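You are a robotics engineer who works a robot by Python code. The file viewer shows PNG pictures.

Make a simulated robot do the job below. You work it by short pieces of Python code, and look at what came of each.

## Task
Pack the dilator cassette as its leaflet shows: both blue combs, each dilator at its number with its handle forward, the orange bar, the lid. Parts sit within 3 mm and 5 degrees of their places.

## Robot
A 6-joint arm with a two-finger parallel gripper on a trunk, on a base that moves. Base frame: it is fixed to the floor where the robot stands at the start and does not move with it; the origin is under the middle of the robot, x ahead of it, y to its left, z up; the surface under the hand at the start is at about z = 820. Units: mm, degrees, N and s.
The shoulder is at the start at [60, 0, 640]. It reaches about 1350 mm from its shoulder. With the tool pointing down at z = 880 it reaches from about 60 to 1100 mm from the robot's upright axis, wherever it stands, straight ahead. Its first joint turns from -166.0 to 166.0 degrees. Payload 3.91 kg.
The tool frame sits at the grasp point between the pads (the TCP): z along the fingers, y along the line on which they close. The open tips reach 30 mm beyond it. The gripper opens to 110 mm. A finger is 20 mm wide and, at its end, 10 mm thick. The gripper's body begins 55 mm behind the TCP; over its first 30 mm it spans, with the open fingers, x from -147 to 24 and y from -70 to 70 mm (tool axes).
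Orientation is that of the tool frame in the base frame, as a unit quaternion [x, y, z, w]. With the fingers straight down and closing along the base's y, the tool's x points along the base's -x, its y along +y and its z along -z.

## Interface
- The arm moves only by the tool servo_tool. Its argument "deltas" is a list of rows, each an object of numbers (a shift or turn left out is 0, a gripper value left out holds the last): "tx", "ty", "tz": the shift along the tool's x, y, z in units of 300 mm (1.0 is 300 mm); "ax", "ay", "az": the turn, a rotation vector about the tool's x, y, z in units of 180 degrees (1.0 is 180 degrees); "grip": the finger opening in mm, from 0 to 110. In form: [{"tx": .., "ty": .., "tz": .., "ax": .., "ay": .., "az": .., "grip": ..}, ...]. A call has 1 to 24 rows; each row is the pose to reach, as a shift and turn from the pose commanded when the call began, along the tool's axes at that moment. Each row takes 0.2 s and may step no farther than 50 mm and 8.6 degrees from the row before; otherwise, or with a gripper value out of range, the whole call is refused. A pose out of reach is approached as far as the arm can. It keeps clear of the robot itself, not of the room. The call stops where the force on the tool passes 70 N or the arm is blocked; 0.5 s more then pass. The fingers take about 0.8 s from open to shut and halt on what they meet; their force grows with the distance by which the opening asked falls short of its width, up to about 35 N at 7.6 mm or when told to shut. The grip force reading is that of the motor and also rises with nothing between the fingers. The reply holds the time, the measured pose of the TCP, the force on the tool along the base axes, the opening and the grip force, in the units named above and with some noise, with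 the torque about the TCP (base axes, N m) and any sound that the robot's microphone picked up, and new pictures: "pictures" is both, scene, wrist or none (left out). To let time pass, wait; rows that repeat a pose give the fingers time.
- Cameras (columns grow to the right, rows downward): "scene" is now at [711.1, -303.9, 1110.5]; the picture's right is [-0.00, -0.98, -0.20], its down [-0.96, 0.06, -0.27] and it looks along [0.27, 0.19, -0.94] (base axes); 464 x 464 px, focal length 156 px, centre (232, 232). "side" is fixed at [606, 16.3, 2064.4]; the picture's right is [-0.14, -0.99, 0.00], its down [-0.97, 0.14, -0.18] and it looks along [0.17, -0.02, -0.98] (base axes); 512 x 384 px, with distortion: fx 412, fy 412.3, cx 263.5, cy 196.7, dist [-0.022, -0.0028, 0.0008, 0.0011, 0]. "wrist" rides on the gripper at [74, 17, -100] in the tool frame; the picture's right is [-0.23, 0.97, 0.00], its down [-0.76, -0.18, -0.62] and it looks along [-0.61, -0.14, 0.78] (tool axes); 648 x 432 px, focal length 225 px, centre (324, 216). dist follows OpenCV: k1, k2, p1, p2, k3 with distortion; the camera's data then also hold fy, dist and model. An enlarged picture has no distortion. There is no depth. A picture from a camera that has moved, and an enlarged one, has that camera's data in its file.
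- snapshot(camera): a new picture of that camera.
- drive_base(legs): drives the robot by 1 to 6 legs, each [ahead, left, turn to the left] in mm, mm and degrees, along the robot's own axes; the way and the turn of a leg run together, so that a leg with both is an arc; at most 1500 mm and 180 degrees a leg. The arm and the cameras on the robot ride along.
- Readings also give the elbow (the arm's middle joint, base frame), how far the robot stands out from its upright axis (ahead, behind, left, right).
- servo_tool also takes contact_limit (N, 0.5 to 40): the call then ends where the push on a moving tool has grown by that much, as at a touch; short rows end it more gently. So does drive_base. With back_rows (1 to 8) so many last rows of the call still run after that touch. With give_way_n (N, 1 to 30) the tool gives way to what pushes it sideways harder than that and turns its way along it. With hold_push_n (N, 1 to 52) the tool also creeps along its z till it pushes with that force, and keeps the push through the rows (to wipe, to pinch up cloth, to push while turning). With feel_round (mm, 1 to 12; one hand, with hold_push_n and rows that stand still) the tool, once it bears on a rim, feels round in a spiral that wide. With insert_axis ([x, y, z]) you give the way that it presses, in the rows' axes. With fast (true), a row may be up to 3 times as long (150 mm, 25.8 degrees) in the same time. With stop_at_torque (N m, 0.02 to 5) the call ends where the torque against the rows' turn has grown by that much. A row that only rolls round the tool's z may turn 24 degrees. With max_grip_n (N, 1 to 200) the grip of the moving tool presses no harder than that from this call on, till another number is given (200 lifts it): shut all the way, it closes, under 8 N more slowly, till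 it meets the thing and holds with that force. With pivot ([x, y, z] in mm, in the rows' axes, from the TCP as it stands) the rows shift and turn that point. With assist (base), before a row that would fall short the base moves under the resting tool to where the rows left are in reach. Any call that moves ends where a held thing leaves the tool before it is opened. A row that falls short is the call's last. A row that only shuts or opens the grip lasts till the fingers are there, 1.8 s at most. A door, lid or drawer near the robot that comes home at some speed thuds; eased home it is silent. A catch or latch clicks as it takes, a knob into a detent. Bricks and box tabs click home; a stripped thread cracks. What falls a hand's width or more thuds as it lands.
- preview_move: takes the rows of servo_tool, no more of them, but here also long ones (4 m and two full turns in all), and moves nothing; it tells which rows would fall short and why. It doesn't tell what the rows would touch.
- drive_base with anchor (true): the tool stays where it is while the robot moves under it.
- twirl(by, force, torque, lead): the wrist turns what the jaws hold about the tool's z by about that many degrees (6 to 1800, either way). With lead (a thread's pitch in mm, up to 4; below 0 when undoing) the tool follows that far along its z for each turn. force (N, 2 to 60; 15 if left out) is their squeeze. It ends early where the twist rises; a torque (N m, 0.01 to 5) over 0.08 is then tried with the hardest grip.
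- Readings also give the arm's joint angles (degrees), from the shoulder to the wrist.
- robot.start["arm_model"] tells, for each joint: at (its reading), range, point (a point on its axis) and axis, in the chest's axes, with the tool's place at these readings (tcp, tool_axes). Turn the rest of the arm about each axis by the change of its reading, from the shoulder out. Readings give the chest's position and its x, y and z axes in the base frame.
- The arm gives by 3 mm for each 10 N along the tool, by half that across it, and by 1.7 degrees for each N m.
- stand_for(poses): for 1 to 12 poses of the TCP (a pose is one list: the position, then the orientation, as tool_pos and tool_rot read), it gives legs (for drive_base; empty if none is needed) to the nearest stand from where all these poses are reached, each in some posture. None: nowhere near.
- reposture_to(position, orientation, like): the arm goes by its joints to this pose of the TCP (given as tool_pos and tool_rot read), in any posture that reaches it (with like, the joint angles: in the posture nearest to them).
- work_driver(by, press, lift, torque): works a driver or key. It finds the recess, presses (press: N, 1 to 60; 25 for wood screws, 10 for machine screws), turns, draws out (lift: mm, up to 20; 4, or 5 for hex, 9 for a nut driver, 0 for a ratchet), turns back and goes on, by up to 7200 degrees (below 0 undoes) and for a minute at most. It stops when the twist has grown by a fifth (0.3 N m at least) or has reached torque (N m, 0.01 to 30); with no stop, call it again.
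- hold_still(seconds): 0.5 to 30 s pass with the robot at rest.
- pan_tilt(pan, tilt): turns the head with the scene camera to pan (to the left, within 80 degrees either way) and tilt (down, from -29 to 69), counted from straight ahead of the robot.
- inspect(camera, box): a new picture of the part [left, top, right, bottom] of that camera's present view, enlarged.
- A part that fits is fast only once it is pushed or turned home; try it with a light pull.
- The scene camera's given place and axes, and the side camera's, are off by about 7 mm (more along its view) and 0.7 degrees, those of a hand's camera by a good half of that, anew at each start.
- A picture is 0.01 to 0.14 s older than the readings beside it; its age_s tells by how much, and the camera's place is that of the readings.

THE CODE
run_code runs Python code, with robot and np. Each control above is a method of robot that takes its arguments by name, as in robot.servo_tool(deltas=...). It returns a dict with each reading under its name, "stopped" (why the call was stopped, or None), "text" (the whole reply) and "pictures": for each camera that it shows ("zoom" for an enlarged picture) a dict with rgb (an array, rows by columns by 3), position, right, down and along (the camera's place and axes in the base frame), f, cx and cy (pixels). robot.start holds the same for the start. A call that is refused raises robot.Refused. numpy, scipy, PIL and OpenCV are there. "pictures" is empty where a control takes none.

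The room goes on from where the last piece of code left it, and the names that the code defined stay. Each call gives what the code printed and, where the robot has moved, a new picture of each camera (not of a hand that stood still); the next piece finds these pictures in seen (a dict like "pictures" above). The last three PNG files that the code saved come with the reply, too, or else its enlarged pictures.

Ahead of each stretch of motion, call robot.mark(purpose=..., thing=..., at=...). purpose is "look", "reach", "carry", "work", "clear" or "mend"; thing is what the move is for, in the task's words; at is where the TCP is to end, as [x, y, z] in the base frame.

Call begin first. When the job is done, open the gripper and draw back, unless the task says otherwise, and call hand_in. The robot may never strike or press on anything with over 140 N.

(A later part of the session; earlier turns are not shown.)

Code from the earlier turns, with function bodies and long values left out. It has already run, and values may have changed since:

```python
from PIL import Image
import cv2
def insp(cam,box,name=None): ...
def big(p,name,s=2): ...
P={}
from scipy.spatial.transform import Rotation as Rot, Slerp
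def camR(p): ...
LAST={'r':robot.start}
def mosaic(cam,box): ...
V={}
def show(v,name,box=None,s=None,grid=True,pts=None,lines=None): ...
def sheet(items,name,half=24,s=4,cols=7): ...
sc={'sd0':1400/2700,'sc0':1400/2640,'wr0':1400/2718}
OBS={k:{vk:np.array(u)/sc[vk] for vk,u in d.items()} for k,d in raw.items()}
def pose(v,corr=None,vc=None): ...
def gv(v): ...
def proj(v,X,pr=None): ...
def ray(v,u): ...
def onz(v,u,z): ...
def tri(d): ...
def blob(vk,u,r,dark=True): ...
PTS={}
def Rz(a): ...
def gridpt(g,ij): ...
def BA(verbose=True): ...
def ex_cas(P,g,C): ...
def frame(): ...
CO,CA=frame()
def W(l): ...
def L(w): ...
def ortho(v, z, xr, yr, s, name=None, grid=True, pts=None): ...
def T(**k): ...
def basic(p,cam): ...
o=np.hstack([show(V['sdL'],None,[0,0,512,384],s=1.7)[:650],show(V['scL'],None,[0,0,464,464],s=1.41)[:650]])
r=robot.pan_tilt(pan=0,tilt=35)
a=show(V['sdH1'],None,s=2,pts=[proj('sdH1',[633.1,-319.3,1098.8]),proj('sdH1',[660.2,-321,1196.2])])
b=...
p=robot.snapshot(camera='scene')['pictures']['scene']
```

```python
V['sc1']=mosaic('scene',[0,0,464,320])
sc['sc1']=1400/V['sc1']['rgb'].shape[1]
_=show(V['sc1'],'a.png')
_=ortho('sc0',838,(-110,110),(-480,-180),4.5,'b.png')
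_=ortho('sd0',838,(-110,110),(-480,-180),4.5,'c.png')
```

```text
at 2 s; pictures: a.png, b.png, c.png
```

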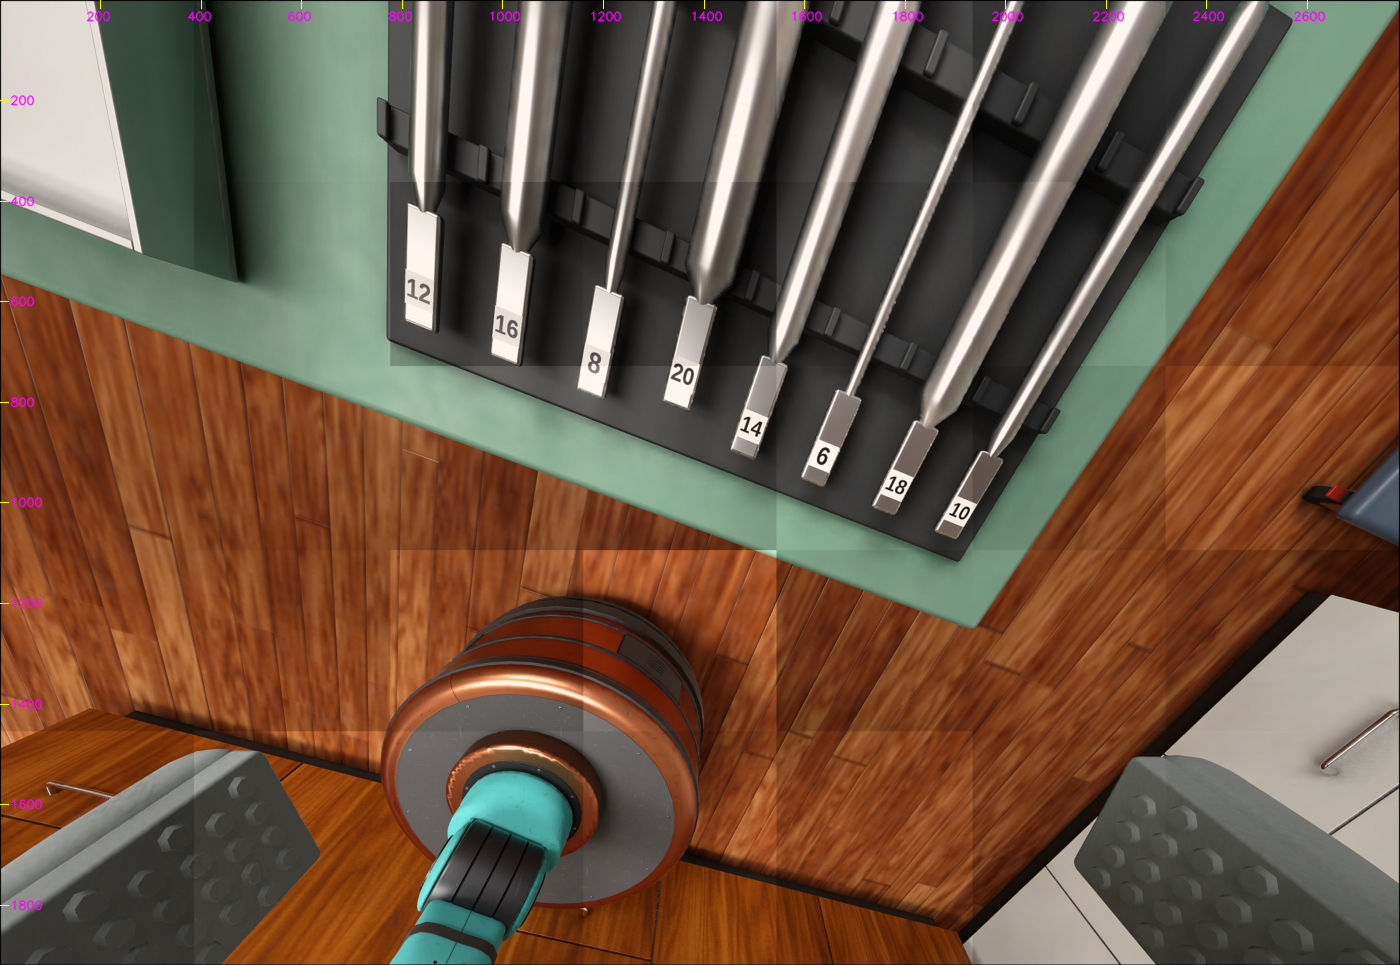

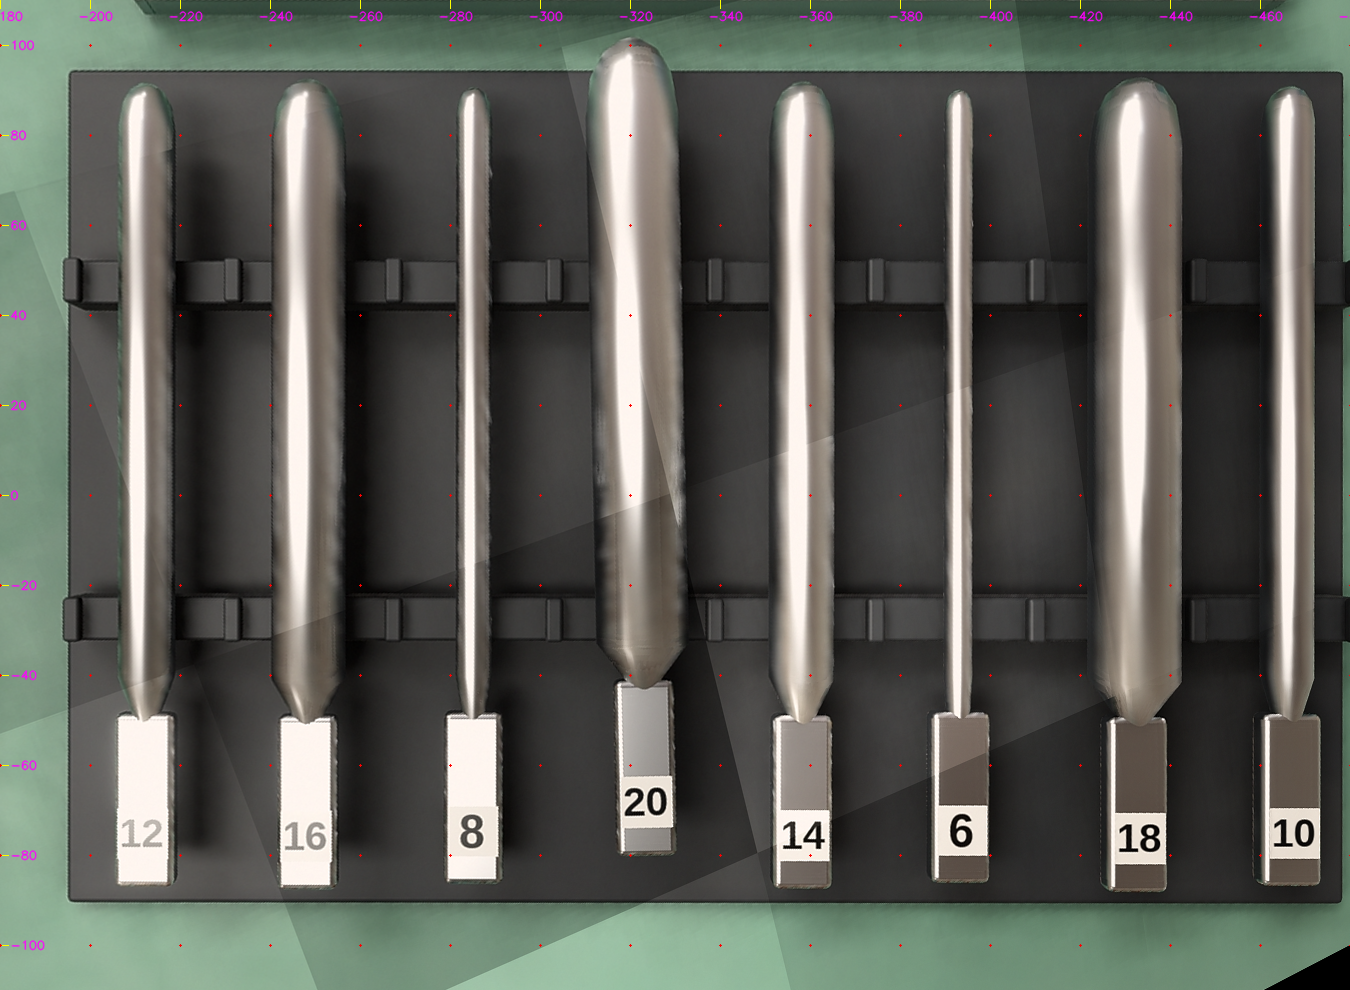

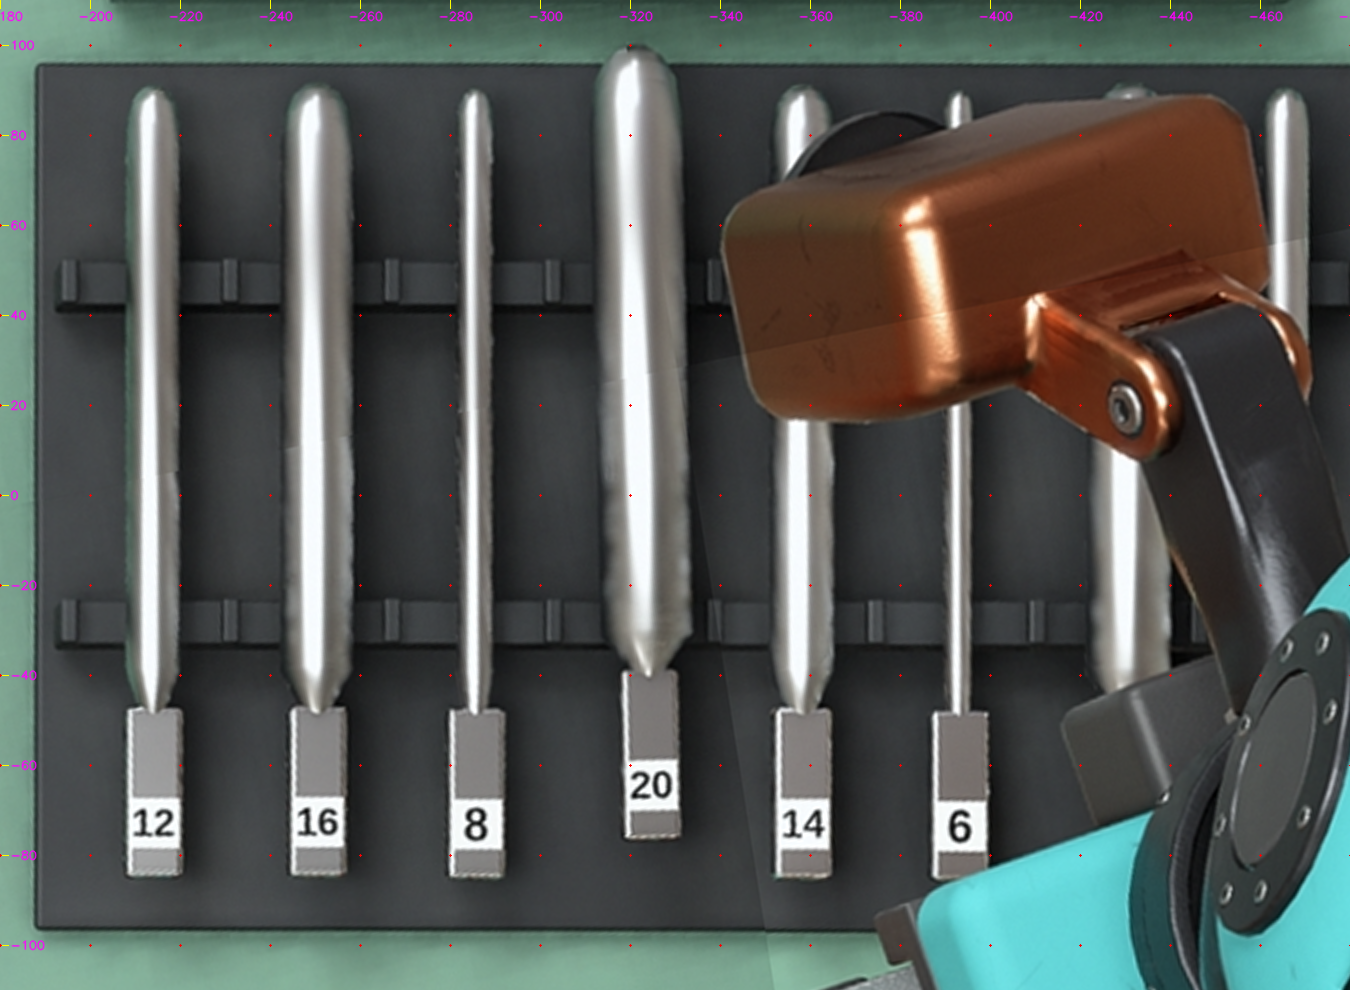

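```python
def patch(vk,l,hx,hy,s):
    o=ortho(vk,l[2],(l[0]-hx,l[0]+hx+1e-6),(l[1]-hy,l[1]+hy+1e-6),s,grid=False)
    return o.astype(np.float32).mean(2)
def match(ref,vk,l,hx=4.5,hy=5,srch=8,s=8):
    l=np.asarray(l,float)
    a=cv2.GaussianBlur(patch(ref,l,hx,hy,s),(0,0),1.5); b=cv2.GaussianBlur(patch(vk,l,hx+srch,hy+srch,s),(0,0),1.5)
    m=cv2.matchTemplate(b,a,cv2.TM_CCOEFF_NORMED); _,mx,_,(j,i)=cv2.minMaxLoc(m)
    if not(0<i<m.shape[0]-1 and 0<j<m.shape[1]-1): return None,0,None
    di=.5*(m[i-1,j]-m[i+1,j])/(m[i-1,j]-2*m[i,j]+m[i+1,j]-1e-12); dj=.5*(m[i,j-1]-m[i,j+1])/(m[i,j-1]-2*m[i,j]+m[i,j+1]-1e-12)
    d=np.array([srch-(i+di)/s,srch-(j+dj)/s,0]); return proj(vk,W(l+d)),mx,d
REF={}
def addfeat(name,ref,l,vks,thr=0.8,**k):
    if name not in OBS: OBS[name]={ref:proj(ref,W(l))}; REF[name]=(ref,k)
    l=L(onz(ref,OBS[name][ref],l[2])); out=[]
    for vk in vks:
        u,m,d=match(ref,vk,l,**k)
        if m>thr: OBS[name][vk]=u; out.append((vk,round(m,2),d[:2].round(1).tolist()))
    print(name,out)
lab={12:(-75,-211.3),16:(-75.8,-247.7),8:(-74.8,-284.8),20:(-68,-323.4),14:(-75.6,-358.4),6:(-74.6,-393.4),18:(-76.2,-433),10:(-75,-467.5)}
for n,(x,y) in lab.items(): addfeat('lab%d'%n,'sc0',[x,y,837+n/2],['sd0','wr0','sc1'])
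OBS['cFR']['sc1']=np.array([143.5,253.5])/sc['sc1']
OBS['fLa']={'sc1':np.array([252,751])/sc['sc1'],'wr0':np.array([663,282])/sc['wr0']}
OBS['fLb']={'sc1':np.array([320,854])/sc['sc1'],'wr0':np.array([664,224])/sc['wr0']}
OBS['fRa']={'sc1':np.array([1133,757])/sc['sc1'],'wr0':np.array([186,399])/sc['wr0']}
OBS['fRb']={'sc1':np.array([1074,862])/sc['sc1'],'wr0':np.array([154,336])/sc['wr0']}
sheet([(vk,k,OBS[k][vk]) for k in ('fLa','fLb','fRa','fRb') for vk in OBS[k]]+[('sc1','cFR',OBS['cFR']['sc1'])],'a.png',half=40,cols=4)
for k in ('fLa','fLb','fRa','fRb'): X,e=tri(OBS[k]); print(k,X-[575,-321.5,1066.2],e)
_=ortho('sd0',822.5,(-105,115),(-140,140),5,'b.png')
```

```text
lab12 [('sd0', 0.84, [0.3, 0.0]), ('sc1', 0.94, [-0.3, -0.5])]
lab16 [('wr0', 0.91, [0.6, 0.2]), ('sc1', 0.96, [-0.3, -0.5])]
lab8 [('sd0', 0.98, [0.4, -0.2]), ('wr0', 0.99, [0.6, 0.2]), ('sc1', 0.96, [-0.2, -0.4])]
lab20 [('sd0', 0.96, [0.3, -0.1]), ('wr0', 0.98, [0.6, 0.2]), ('sc1', 0.93, [-0.3, -0.4])]
lab14 [('sd0', 0.97, [0.1, 0.0]), ('wr0', 0.99, [0.6, 0.2]), ('sc1', 0.98, [-0.3, -0.4])]
lab6 [('sd0', 0.99, [0.1, 0.1]), ('wr0', 0.99, [0.7, 0.2]), ('sc1', 1.0, [-0.2, -0.4])]
lab18 [('wr0', 0.97, [0.6, 0.1]), ('sc1', 0.99, [-0.3, -0.4])]
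lab10 [('wr0', 0.98, [0.7, 0.2]), ('sc1', 0.99, [-0.2, -0.4])]
fLa [  8.53  59.64 -31.94] [1.65 1.65]
fLb [ -7.9   57.29 -28.83] [0.24 0.24]
fRa [ 11.03 -53.67 -28.75] [0.23 0.23]
fRb [ -7.13 -53.17 -28.3 ] [0.25 0.25]
at 2 s; pictures: a.png, b.png
```

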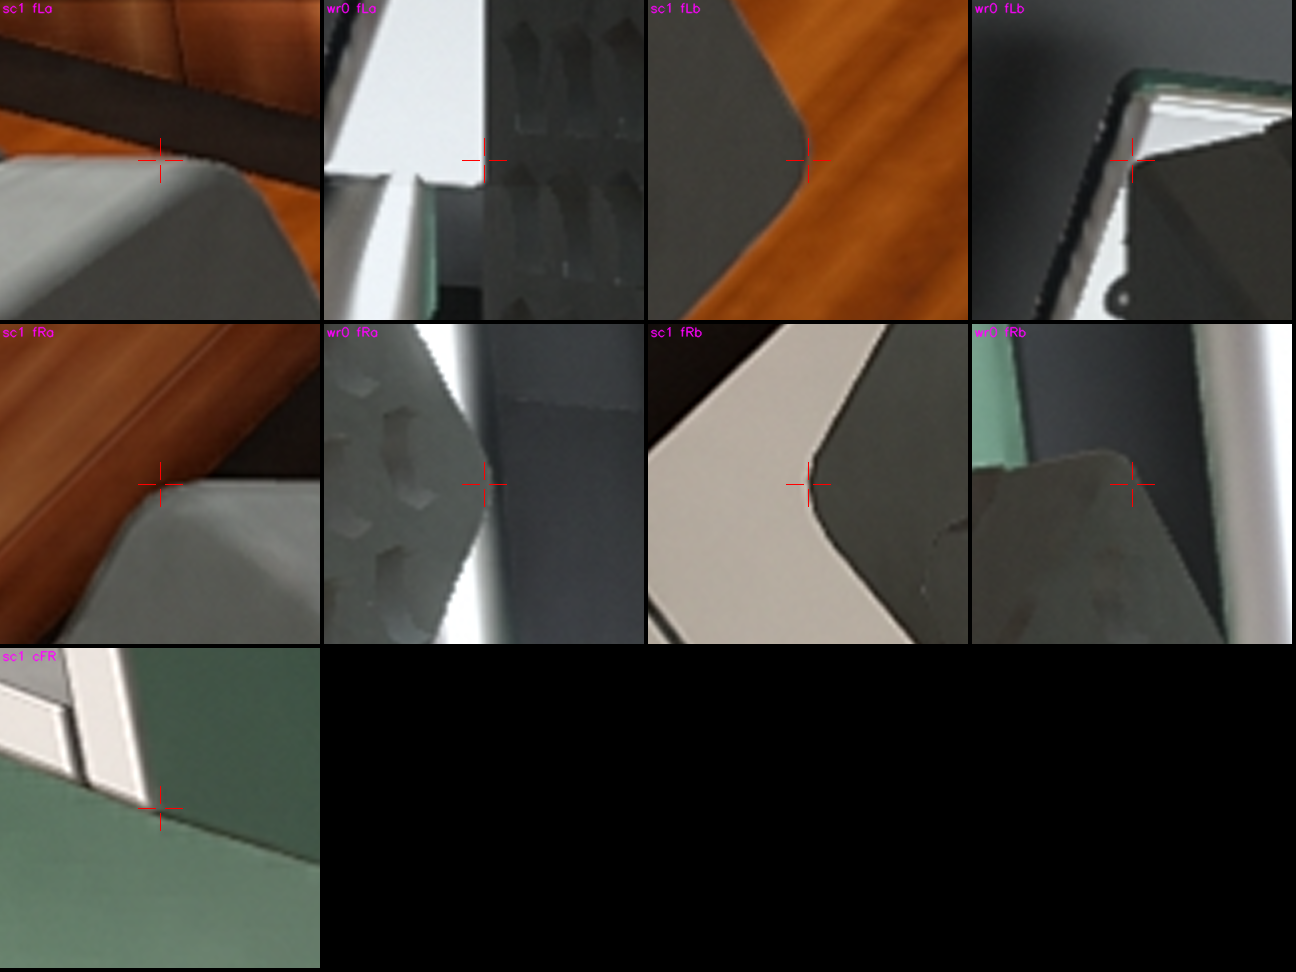

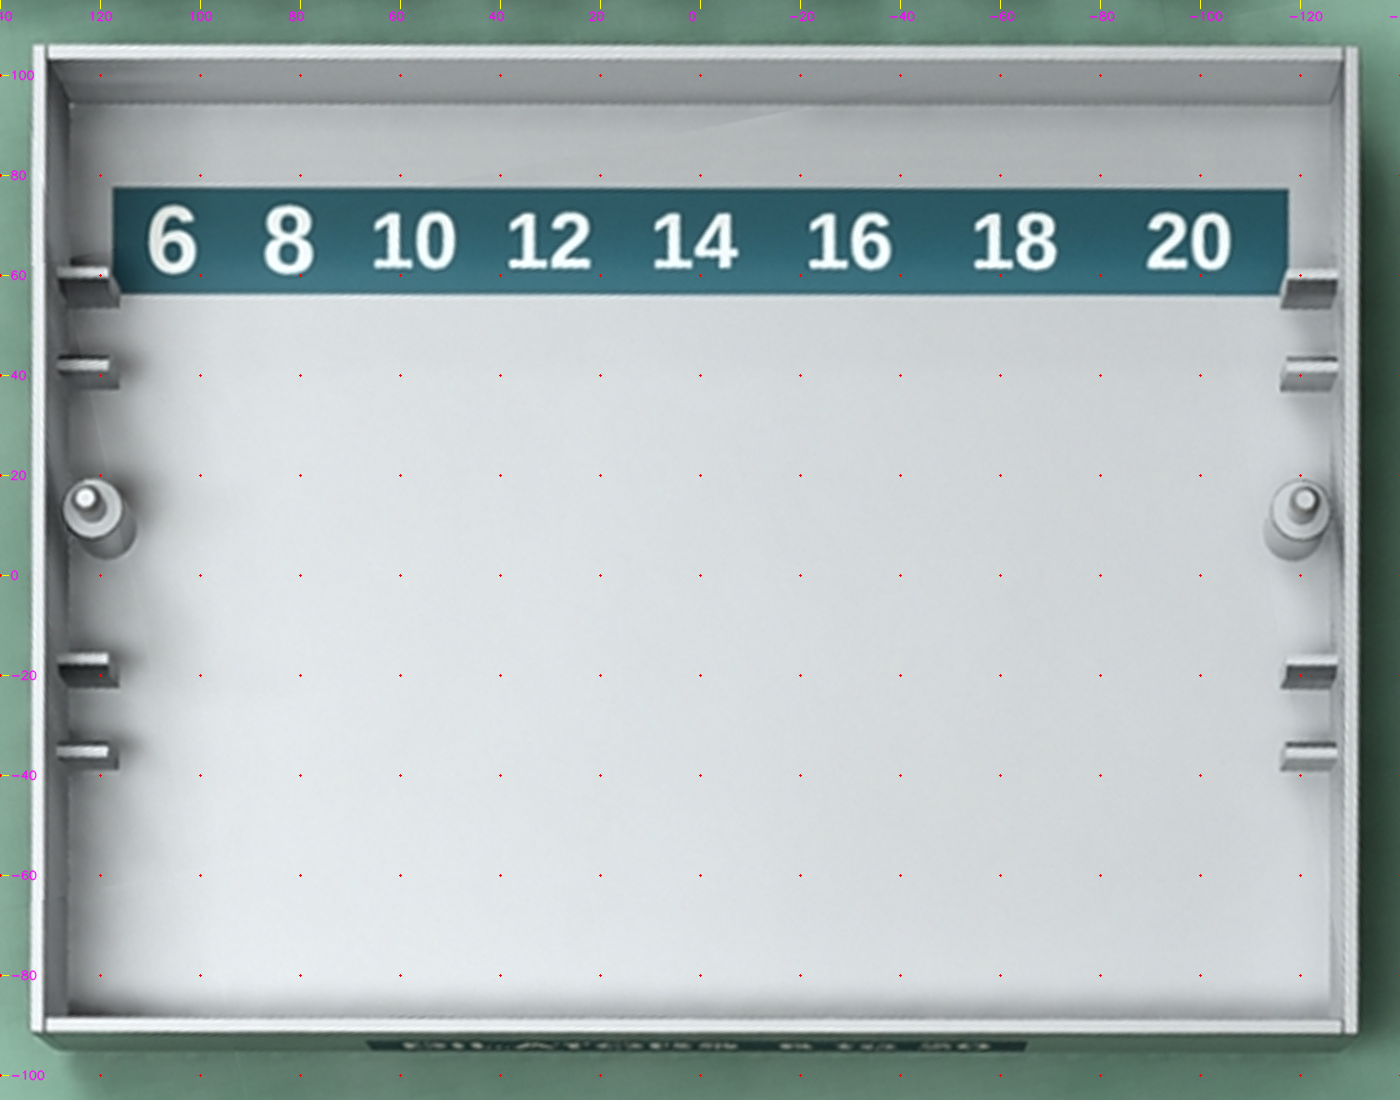

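```python
OBS['fLa']={'sc1':OBS['fLa']['sc1']+[18,0]}; fla=OBS.pop('fLa')
OBS['fLb']['sc1']+=[3,0]; OBS['fLb']['wr0']+=[-1,.5]
OBS['fRa']['sc1']+=[-2,-1.5]; OBS['fRa']['wr0']+=[3.5,0]
OBS['fRb']['sc1']+=[-3,1.5]; OBS['fRb']['wr0']+=[-2,-9]
OBS['cFR']['sc1']+=[-2,0]
def ex_fing(P,g,C):
    t=np.array([575,-321.5,1066.2]); a,b,c=P['fLb']-t,P['fRa']-t,P['fRb']-t
    return np.r_[(a[1]+c[1])/.4,(a[1]-c[1]-109.9)/.6,(b[0]+c[0])/.5,(a[0]-c[0])/.5,(a[2]+30)/1,(c[2]+30)/1]
EXTRA=[ex_cas,ex_fing]
for n,y in {6:105.7,8:82.3,10:57.2,12:30,14:1,16:-29.8,18:-62.8,20:-97.7}.items(): addfeat('num%d'%n,'sd0',[67,y,822.5],['sc0','wr0'] if n==6 else ['sc0'] if n<20 else [],hx=8,hy=9 if n>8 else 7)
BA(); CO,CA=frame(); print(CO,CA)

def Rt(psi): return Rz(psi)@np.diag([-1.,1,-1])
CMD={'p':np.array([575.,-321.5,1066.2]),'R':Rt(0),'g':110.}
LOG=[]
def curve(pts,rad):
    pts=[np.asarray(p,float) for p in pts]; out=[pts[0]]
    for i in range(1,len(pts)-1):
        a,b,c=pts[i-1],pts[i],pts[i+1]; la,lc=np.linalg.norm(a-b),np.linalg.norm(c-b)
        ra=min(rad,la*(0.6 if i==1 else 0.5)); rc=min(rad,lc*(0.6 if i==len(pts)-2 else 0.5))
        p0=b+(a-b)/max(la,1e-9)*ra; p2=b+(c-b)/max(lc,1e-9)*rc
        out+=list(np.linspace(out[-1],p0,30)[1:])
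        for t in np.linspace(0,1,20)[1:]: out.append((1-t)**2*p0+2*t*(1-t)*b+t*t*p2)
    out+=list(np.linspace(out[-1],pts[-1],30)[1:]); return np.array(out)
def prof(n):
    w=np.minimum(1,np.minimum(np.arange(n)+1,n-np.arange(n))/2.6); return np.cumsum(w)/w.sum()
def plan(way,R1=None,grip=None,step=45,astep=8.3,rad=40,turn=(0,1),gspan=(0,.7)):
    c=curve([CMD['p']]+list(way),rad); s=np.r_[0,np.cumsum(np.linalg.norm(np.diff(c,axis=0),axis=1))]
    R0=CMD['R']; R1=R0 if R1 is None else R1
    rv=Rot.from_matrix(R0.T@R1).as_rotvec() if np.ndim(R1)==2 else np.asarray(R1)
    u=s/s[-1] if s[-1]>1e-6 else np.linspace(0,1,len(s))
    fr=np.clip((u-turn[0])/(turn[1]-turn[0]),0,1)
    cost=np.r_[0,np.cumsum(np.maximum(np.diff(s)/step,np.diff(fr)*np.degrees(np.linalg.norm(rv))/astep)+1e-9)]
    n=1
    while np.diff(np.r_[0,prof(n)]).max()*cost[-1]>1: n+=1
    out=[]
    for q in prof(n):
        k=q*cost[-1]; p=np.array([np.interp(k,cost,c[:,i]) for i in range(3)]); f=np.interp(k,cost,fr)
        out.append((p,R0@Rot.from_rotvec(rv*f).as_matrix(),grip if (grip is not None and q>=gspan[0]) else None))
    return out
def rows(poses):
    o=[]
    for p,R,g in poses:
        d=CMD['R'].T@(p-CMD['p'])/300; a=Rot.from_matrix(CMD['R'].T@R).as_rotvec()/np.pi
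        row=dict(tx=d[0],ty=d[1],tz=d[2],ax=a[0],ay=a[1],az=a[2]); row={k:float(v) for k,v in row.items()}
        if g is not None: row['grip']=float(g)
        o.append(row)
    return o
def meas(r): return np.array(r['tool_pos'],float),Rot.from_quat(r['tool_rot']).as_matrix()
def yaw(R): return np.degrees(np.arctan2(-R[1,0],-R[0,0]))
def status(r):
    p,R=meas(r)
    print('t',r['time'],'L',L(p),'phi %.2f'%(yaw(R)-CA),'err',p-CMD['p'],np.degrees(Rot.from_matrix(R@CMD['R'].T).as_rotvec()),'F',r['wrist_force'],'T',r['torque'],'open',r['opening'],r['grasp_force'],'stop',r['stopped'])
    ex=[l for l in r['text'].split('\n') if l.split(':')[0] not in ('time','tool_pos','tool_rot','wrist_force','torque','opening','grasp_force','joint angles','elbow','robot x, y, heading','stands out','chest position','chest axes','head pan, tilt')]
    if ex: print('   ',ex)
def run(poses,**k):
    tot=sum(np.degrees(np.linalg.norm(Rot.from_matrix(a.T@b[1]).as_rotvec())) for a,b in zip([CMD['R']]+[q[1] for q in poses],poses))
    nch=max(int(np.ceil(len(poses)/24)),2 if tot>175 else 1)
    for idx in np.array_split(np.arange(len(poses)),nch):
        ch=[poses[i] for i in idx]
        r=robot.servo_tool(deltas=rows(ch),**k); LAST['r']=r
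        if r['stopped']: CMD['p'],CMD['R']=meas(r)
        else: CMD['p'],CMD['R']=ch[-1][0].copy(),ch[-1][1].copy()
        for q in ch:
            if q[2] is not None: CMD['g']=q[2]
        LOG.append({a:b for a,b in r.items() if a!='pictures'}); status(r)
        if r['stopped']: break
    return r
def mark(purpose,thing,at): robot.mark(purpose=purpose,thing=thing,at=[round(float(x),1) for x in at])
a=T(sd0=(909.5,221.5),sc0=(595,275))[1]; b=T(sd0=(678,173),sc0=(342,223))[1]; print(a,b)
o=np.vstack([ortho(v,(a[2]+b[2])/2,(115,160),(-110,165),5) for v in ('sd0','sc0')]); Image.fromarray(o).save('a.png')
ps=plan([W([136,43,930])],Rt(CA+89.6),grip=32); print(len(ps)); print(robot.preview_move(deltas=rows(ps))['text'])
```

```text
num6 [('wr0', 0.97, [3.4, 7.6])]
num8 []
num10 [('sc0', 0.99, [0.2, 7.6])]
num12 [('sc0', 0.98, [0.2, 7.1])]
num14 [('sc0', 0.99, [0.2, 6.6])]
num16 [('sc0', 0.99, [0.2, 6.0])]
num18 [('sc0', 0.98, [0.2, 5.4])]
num20 []
scene [ 5.79  4.19 17.48 -0.   -0.32  0.42] +- [0.34 0.4  0.51 0.06 0.05 0.08]
side [ 0.33  1.79 -1.41 -0.18  0.57 -0.08] +- [1.96 2.12 3.17 0.1  0.08 0.08]
wrist [-1.39  0.62 -3.7   0.2  -0.07 -0.15] +- [0.37 0.45 0.62 0.07 0.06 0.08]
grid [ 863.65 -290.03  832.46 -109.63   14.98   15.42] [0.94 0.52 1.11 0.08 0.05 0.05]
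st 0 [-0.25 -0.18  0.32 -0.01  0.03  0.01]
st 1 [-0.09  0.09 -0.41  0.01 -0.02 -0.01]
sc0 157 0.08 24 0.21 []
sc1 0  12 0.15 []
sd0 165 0.1 22 0.32 []
wr0 40 0.06 17 0.2 []
cFL [764.17 123.7  862.85] [0.95 1.52 1.01]
cFR [ 677.98 -118.53  862.84] [0.55 0.73 1.01]
cBL [944.6   59.5  862.84] [1.33 1.41 1.02]
cBR [ 858.42 -182.72  862.83] [0.97 0.69 1.02]
pinL [858.51  79.19 861.98] [1.13 1.43 1.04]
pinR [ 778.83 -143.63  862.  ] [0.76 0.74 1.04]
lFL [ 849.78 -263.41  830.68] [0.97 0.55 1.23]
lFR [ 760.35 -512.82  831.78] [0.68 0.79 1.18]
lBL [1037.24 -330.03  831.6 ] [1.58 0.76 1.25]
lBR [ 948.78 -580.1   831.08] [1.32 1.16 1.25]
barR [1001.85  347.58  830.27] [1.74 2.4  1.19]
lab12 [ 669.67 -204.1   842.63] [0.48 0.52 1.13]
lab16 [ 656.65 -238.18  844.76] [0.43 0.41 1.1 ]
lab8 [ 645.19 -273.53  840.85] [0.39 0.33 1.1 ]
lab20 [ 638.62 -312.14  846.74] [0.36 0.28 1.09]
lab14 [ 619.74 -342.58  843.74] [0.33 0.28 1.09]
lab6 [ 608.98 -375.87  839.83] [0.32 0.33 1.1 ]
lab18 [ 594.15 -412.72  845.69] [0.32 0.41 1.08]
lab10 [ 583.78 -445.58  841.8 ] [0.33 0.5  1.09]
fLb [ 565.72 -265.8  1036.77] [0.29 0.27 0.56]
fRa [ 584.85 -377.11 1036.66] [0.23 0.29 0.56]
fRb [ 565.63 -377.11 1036.61] [0.24 0.28 0.56]
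num6 [908.59  47.64 827.53] [1.28 1.38 1.2 ]
num10 [892.39   2.07 827.45] [1.18 1.25 1.18]
num12 [883.3  -23.49 827.46] [1.14 1.17 1.19]
num14 [873.59 -50.75 827.46] [1.1  1.09 1.2 ]
num16 [863.34 -79.72 827.44] [1.05 1.   1.21]
num18 [ 852.3  -110.73  827.43] [1.01 0.91 1.22]
[811.3  -29.51   0.  ] -19.586027062376708
[135.67 -89.61 841.09] [137.63 144.33 841.43]
13
every row is in reach
at 2 s; pictures: scene, wrist, side, a.png
```

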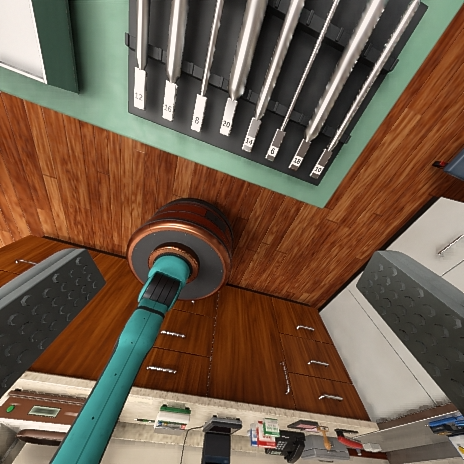

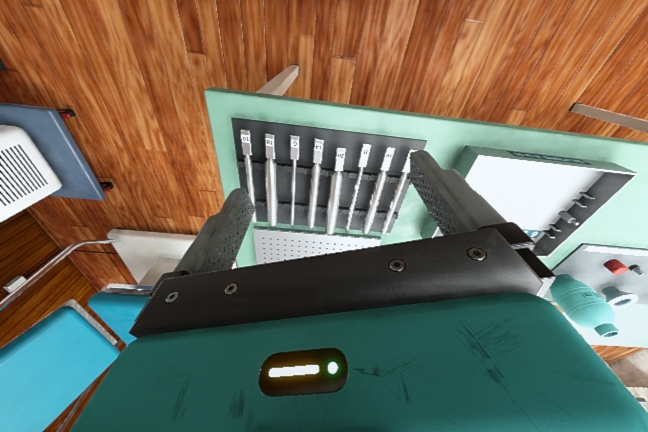

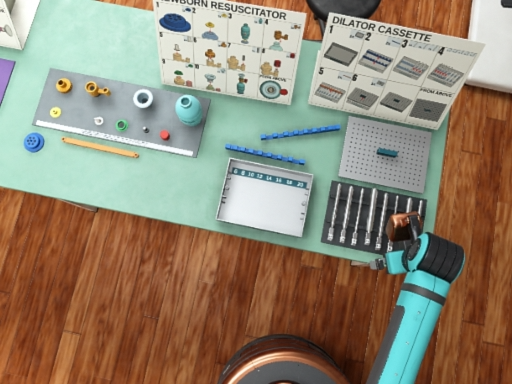

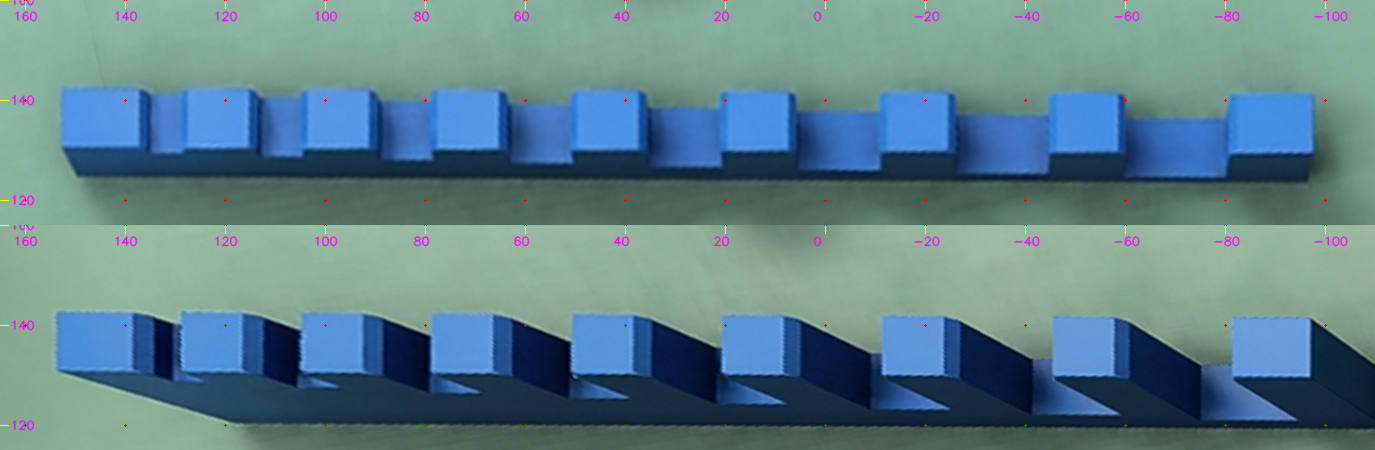

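```python
tgt=W([136.2,43.3,925])
mark('reach','first blue comb',W([136.2,43.3,853]))
r=run(plan([tgt],Rt(CA+89.7),grip=32),pictures='none')
print(r['text'])
V['sc2']=mosaic('scene',[0,0,464,320]); V['wr2']=mosaic('wrist',[0,0,648,280])
for k in ('sc2','wr2'): sc[k]=1400/V[k]['rgb'].shape[1]
allp=np.array(list(PTS.values()))
_=show(V['sc2'],'a.png',pts=proj('sc2',allp));_=show(V['wr2'],'b.png',pts=proj('wr2',allp))
```

```text
t 5.3 L [134.35  44.84 925.7 ] phi 89.64 err [-1.23  2.07  0.7 ] [-0.19 -0.13 -0.06] F [-0.3, 0.5, -0.3] T [0.03, -0.02, -0.04] open 32.5 0.1 stop None
    ["joints allow a turn about the tool's z of: [240.0, -100.0]"]
time: 5.3
tool_pos: [952.9, -32.3, 925.7]
tool_rot: [-0.574, 0.819, -0.002, 0.0]
wrist_force: [-0.3, 0.5, -0.3]
torque: [0.03, -0.02, -0.04]
opening: 32.5
grasp_force: 0.1
joint angles: [2.0, 30.3, 0.0, 63.8, -0.2, 85.5, -71.9]
elbow: [397.0, -10.0, 1127.0]
joints allow a turn about the tool's z of: [240.0, -100.0]
robot x, y, heading: [-4.2, 2.0, 0.1]
stands out: [1023.0, 304.0, 305.0, 305.0]
chest position: [63.3, 0.1, 638.7]
chest axes: [[1.0, 0.0001, -0.0054], [-0.0001, 1.0, 0.0001], [0.0054, -0.0001, 1.0]]
head pan, tilt: [1.2, 29.8]
at 5 s; pictures: scene, wrist, side, a.png, b.png
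```

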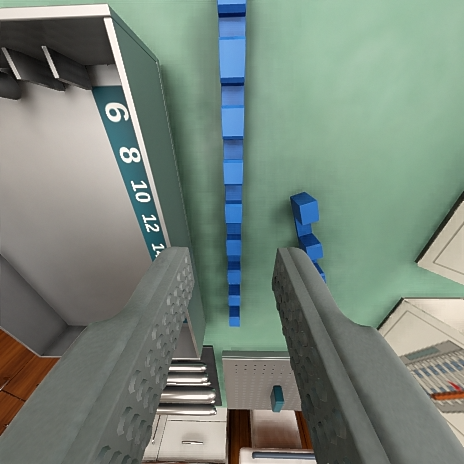

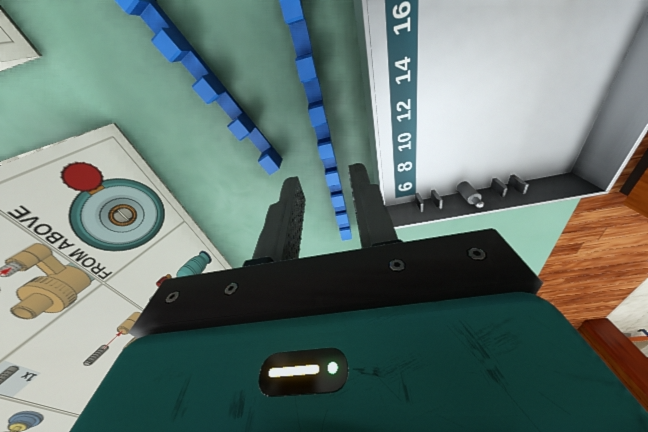

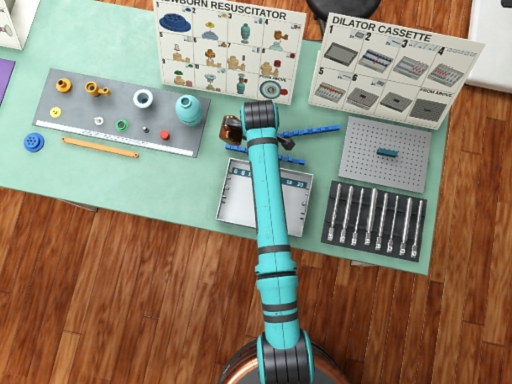

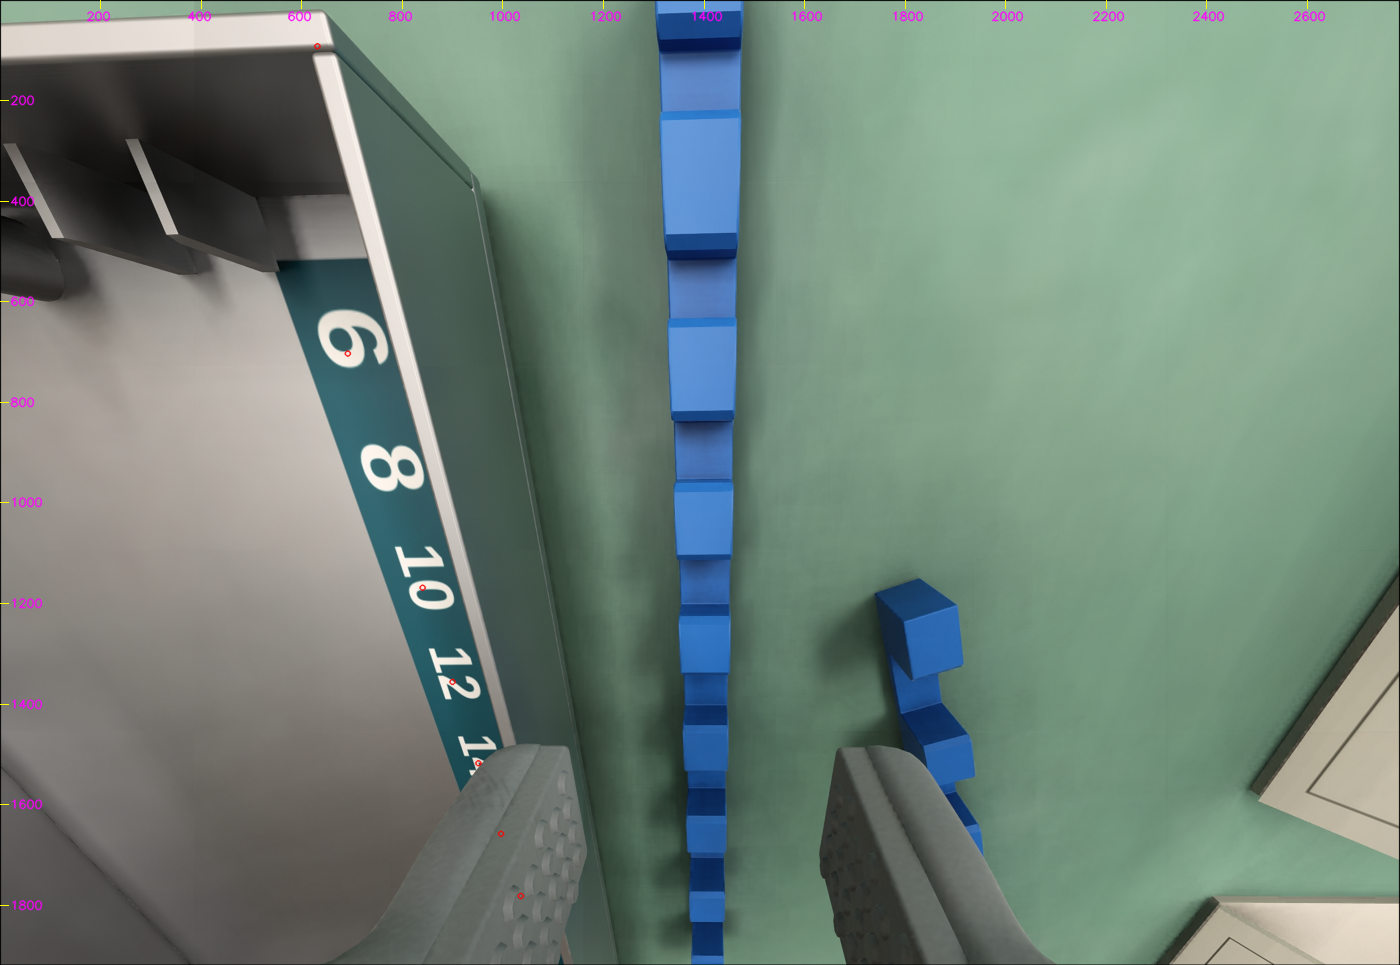

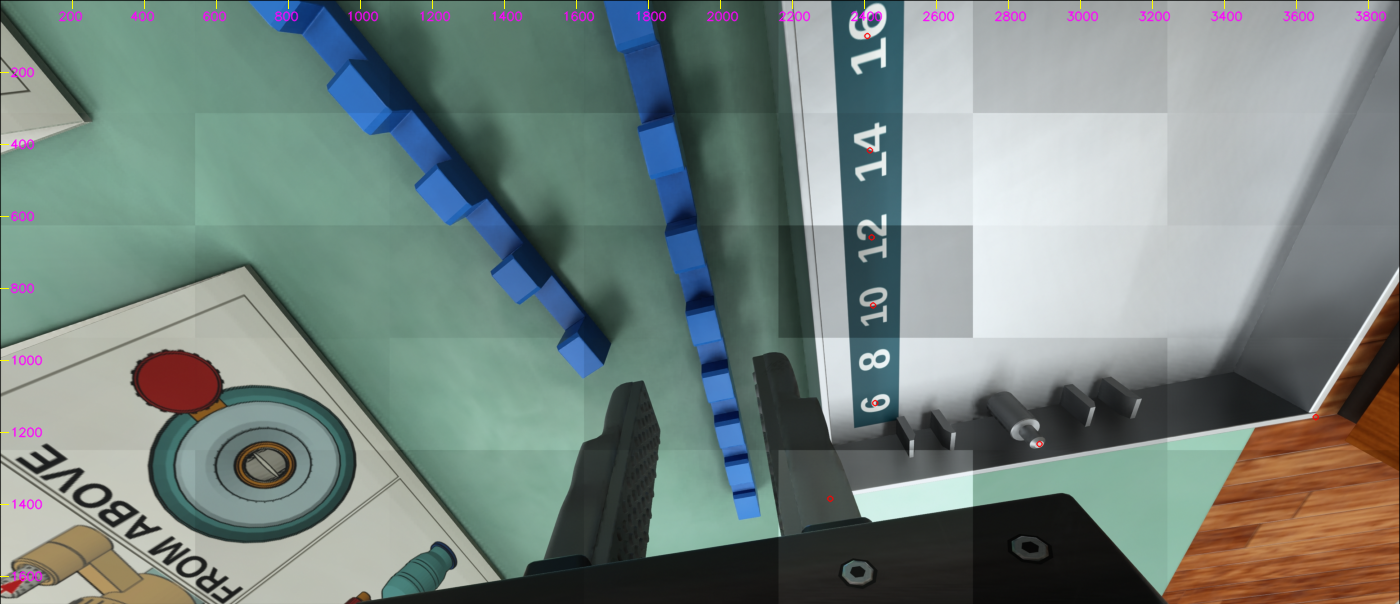

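```python
NUMY={6:105.7,8:82.3,10:57.2,12:30,14:1,16:-29.8,18:-62.8,20:-97.7}
def addnums(vis,z=827.5,srch=4):
    for n,y in NUMY.items():
        vks=[vk for vk,ns in vis.items() if n in ns]
        if vks: addfeat('num%d'%n,'sd0',[67,y,z],vks,hx=7.2,hy=9 if n>8 else 7,srch=srch,thr=.9)
addnums({'sc0':(6,8,10,12,14,16,18),'wr0':(6,),'sc2':(6,8,10,12),'wr2':(6,8,10,12,14,16)})
OBS['cBL']['sc2']=np.array([326,9])/sc['sc2']
OBS['cFL']['wr2']=np.array([1315,417])/sc['wr2']
OBS['pinL']['wr2']=np.array([1038,444])/sc['wr2']
OBS['ribA']={'sc2':np.array([166.5,235])/sc['sc2'],'wr2':np.array([914,440])/sc['wr2']}
sheet([(vk,k,OBS[k][vk]) for k,vk in (('cBL','sc2'),('cFL','wr2'),('pinL','wr2'),('ribA','sc2'),('ribA','wr2'))],'a.png',half=32,cols=5)
_=show(V['wr2'],'b.png',[2400,980,3250,1330])
o=np.vstack([ortho(v,841.3,(118,156),(-110,165),5) for v in ('sc0','sc2','wr2')]); Image.fromarray(o).save('c.png')
```

```text
num6 [('sc0', 0.99, [0.0, -0.0]), ('wr0', 0.98, [0.1, 0.0]), ('sc2', 0.99, [1.9, 2.5]), ('wr2', 0.99, [-0.1, 0.5])]
num8 [('sc0', 0.99, [0.0, -0.1]), ('sc2', 0.99, [1.9, 2.4]), ('wr2', 0.99, [-0.1, 0.6])]
num10 [('sc0', 0.99, [0.0, -0.0]), ('sc2', 0.99, [1.9, 2.4]), ('wr2', 0.98, [-0.1, 0.7])]
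num12 [('sc0', 0.99, [0.0, -0.1]), ('sc2', 0.99, [1.9, 2.3]), ('wr2', 0.95, [0.0, 0.8])]
num14 [('sc0', 0.99, [0.0, -0.0]), ('wr2', 0.99, [0.0, 1.0])]
num16 [('sc0', 0.99, [0.0, -0.1]), ('wr2', 0.98, [0.1, 1.2])]
num18 [('sc0', 0.99, [0.0, -0.0])]
at 5 s; pictures: a.png, b.png, c.png
```

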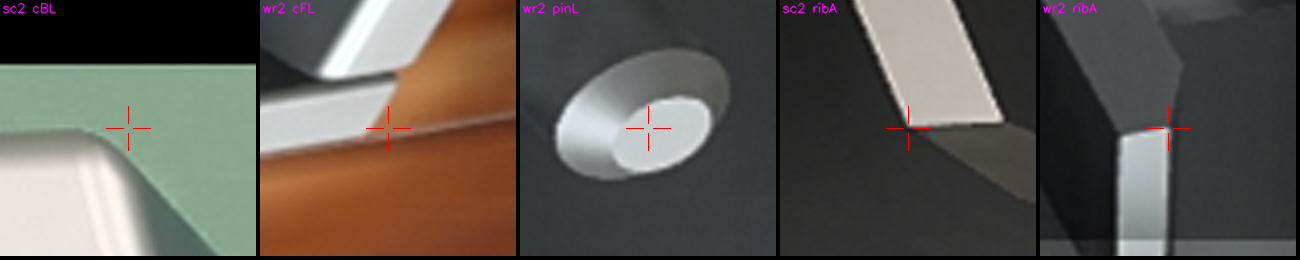

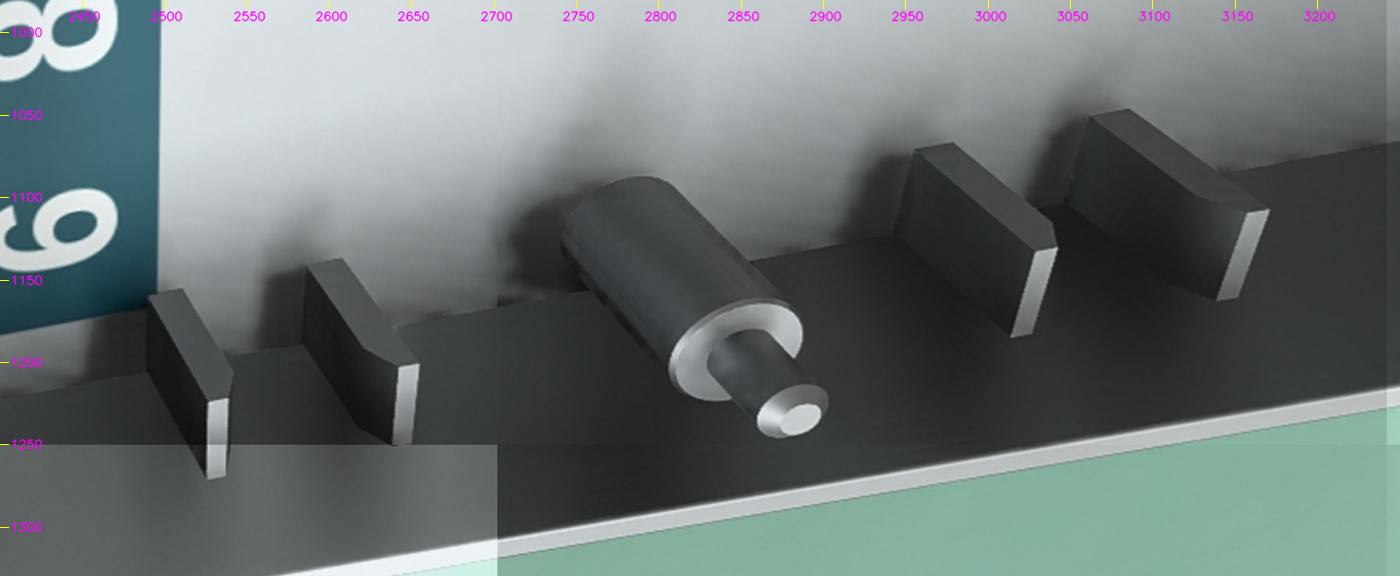

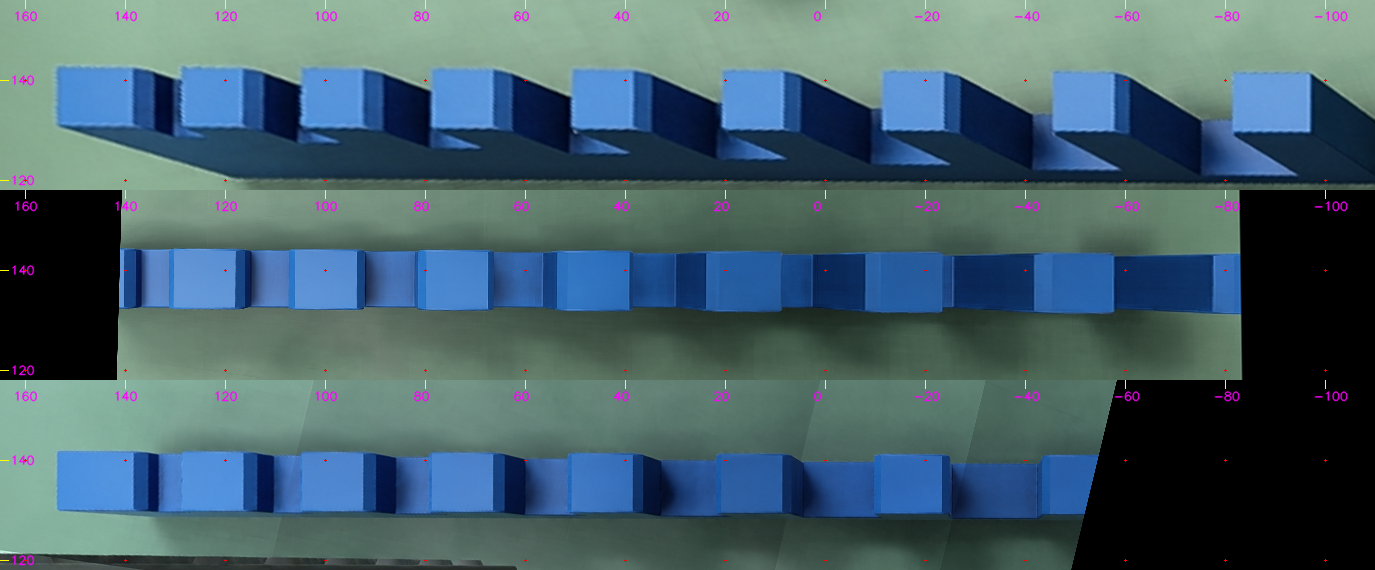

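```python
for k in ('sc1','sc2','wr0','wr2'):
    v=V[k]; R=Rot.from_quat(v['tq']).as_matrix()
    print(k,R.T@(v['position']-v['tp']),np.degrees(Rot.from_matrix(R.T@v['R']).as_rotvec()),v['spread'])
for a,b in (('sc1','wr0'),('sc2','wr2')):
    print(V[b]['R'].T@(V[a]['position']-V[b]['position']),np.degrees(Rot.from_matrix(V[b]['R'].T@V[a]['R']).as_rotvec()))
print(seen['wrist']['position'],seen['scene']['position'],V['wr2']['position'],V['sc2']['position'])
Image.new('RGB',(8,8)).save('a.png')
```

```text
sc1 [-58.03   2.27 -32.61] [-24.3   22.45 -88.06] [0. 0. 0.]
sc2 [-58.18   0.62 -31.64] [-24.38  22.46 -87.95] [0. 0. 0.]
wr0 [  73.2    17.9  -101.66] [-27.32 -34.52  98.8 ] [0. 0. 0.]
wr2 [ 73.72  16.61 -99.99] [-27.4  -34.57  98.84] [0. 0. 0.]
[ 14.78  60.   135.83] [  3.22 -94.01 137.95]
[ 14.59  60.65 135.77] [  3.2  -94.08 137.99]
[ 911.9  -95.6 1025.8] [972.1  22.7 957.2] [ 911.9  -95.6 1025.8] [972.1  22.7 957.2]
at 5 s; pictures: a.png
```

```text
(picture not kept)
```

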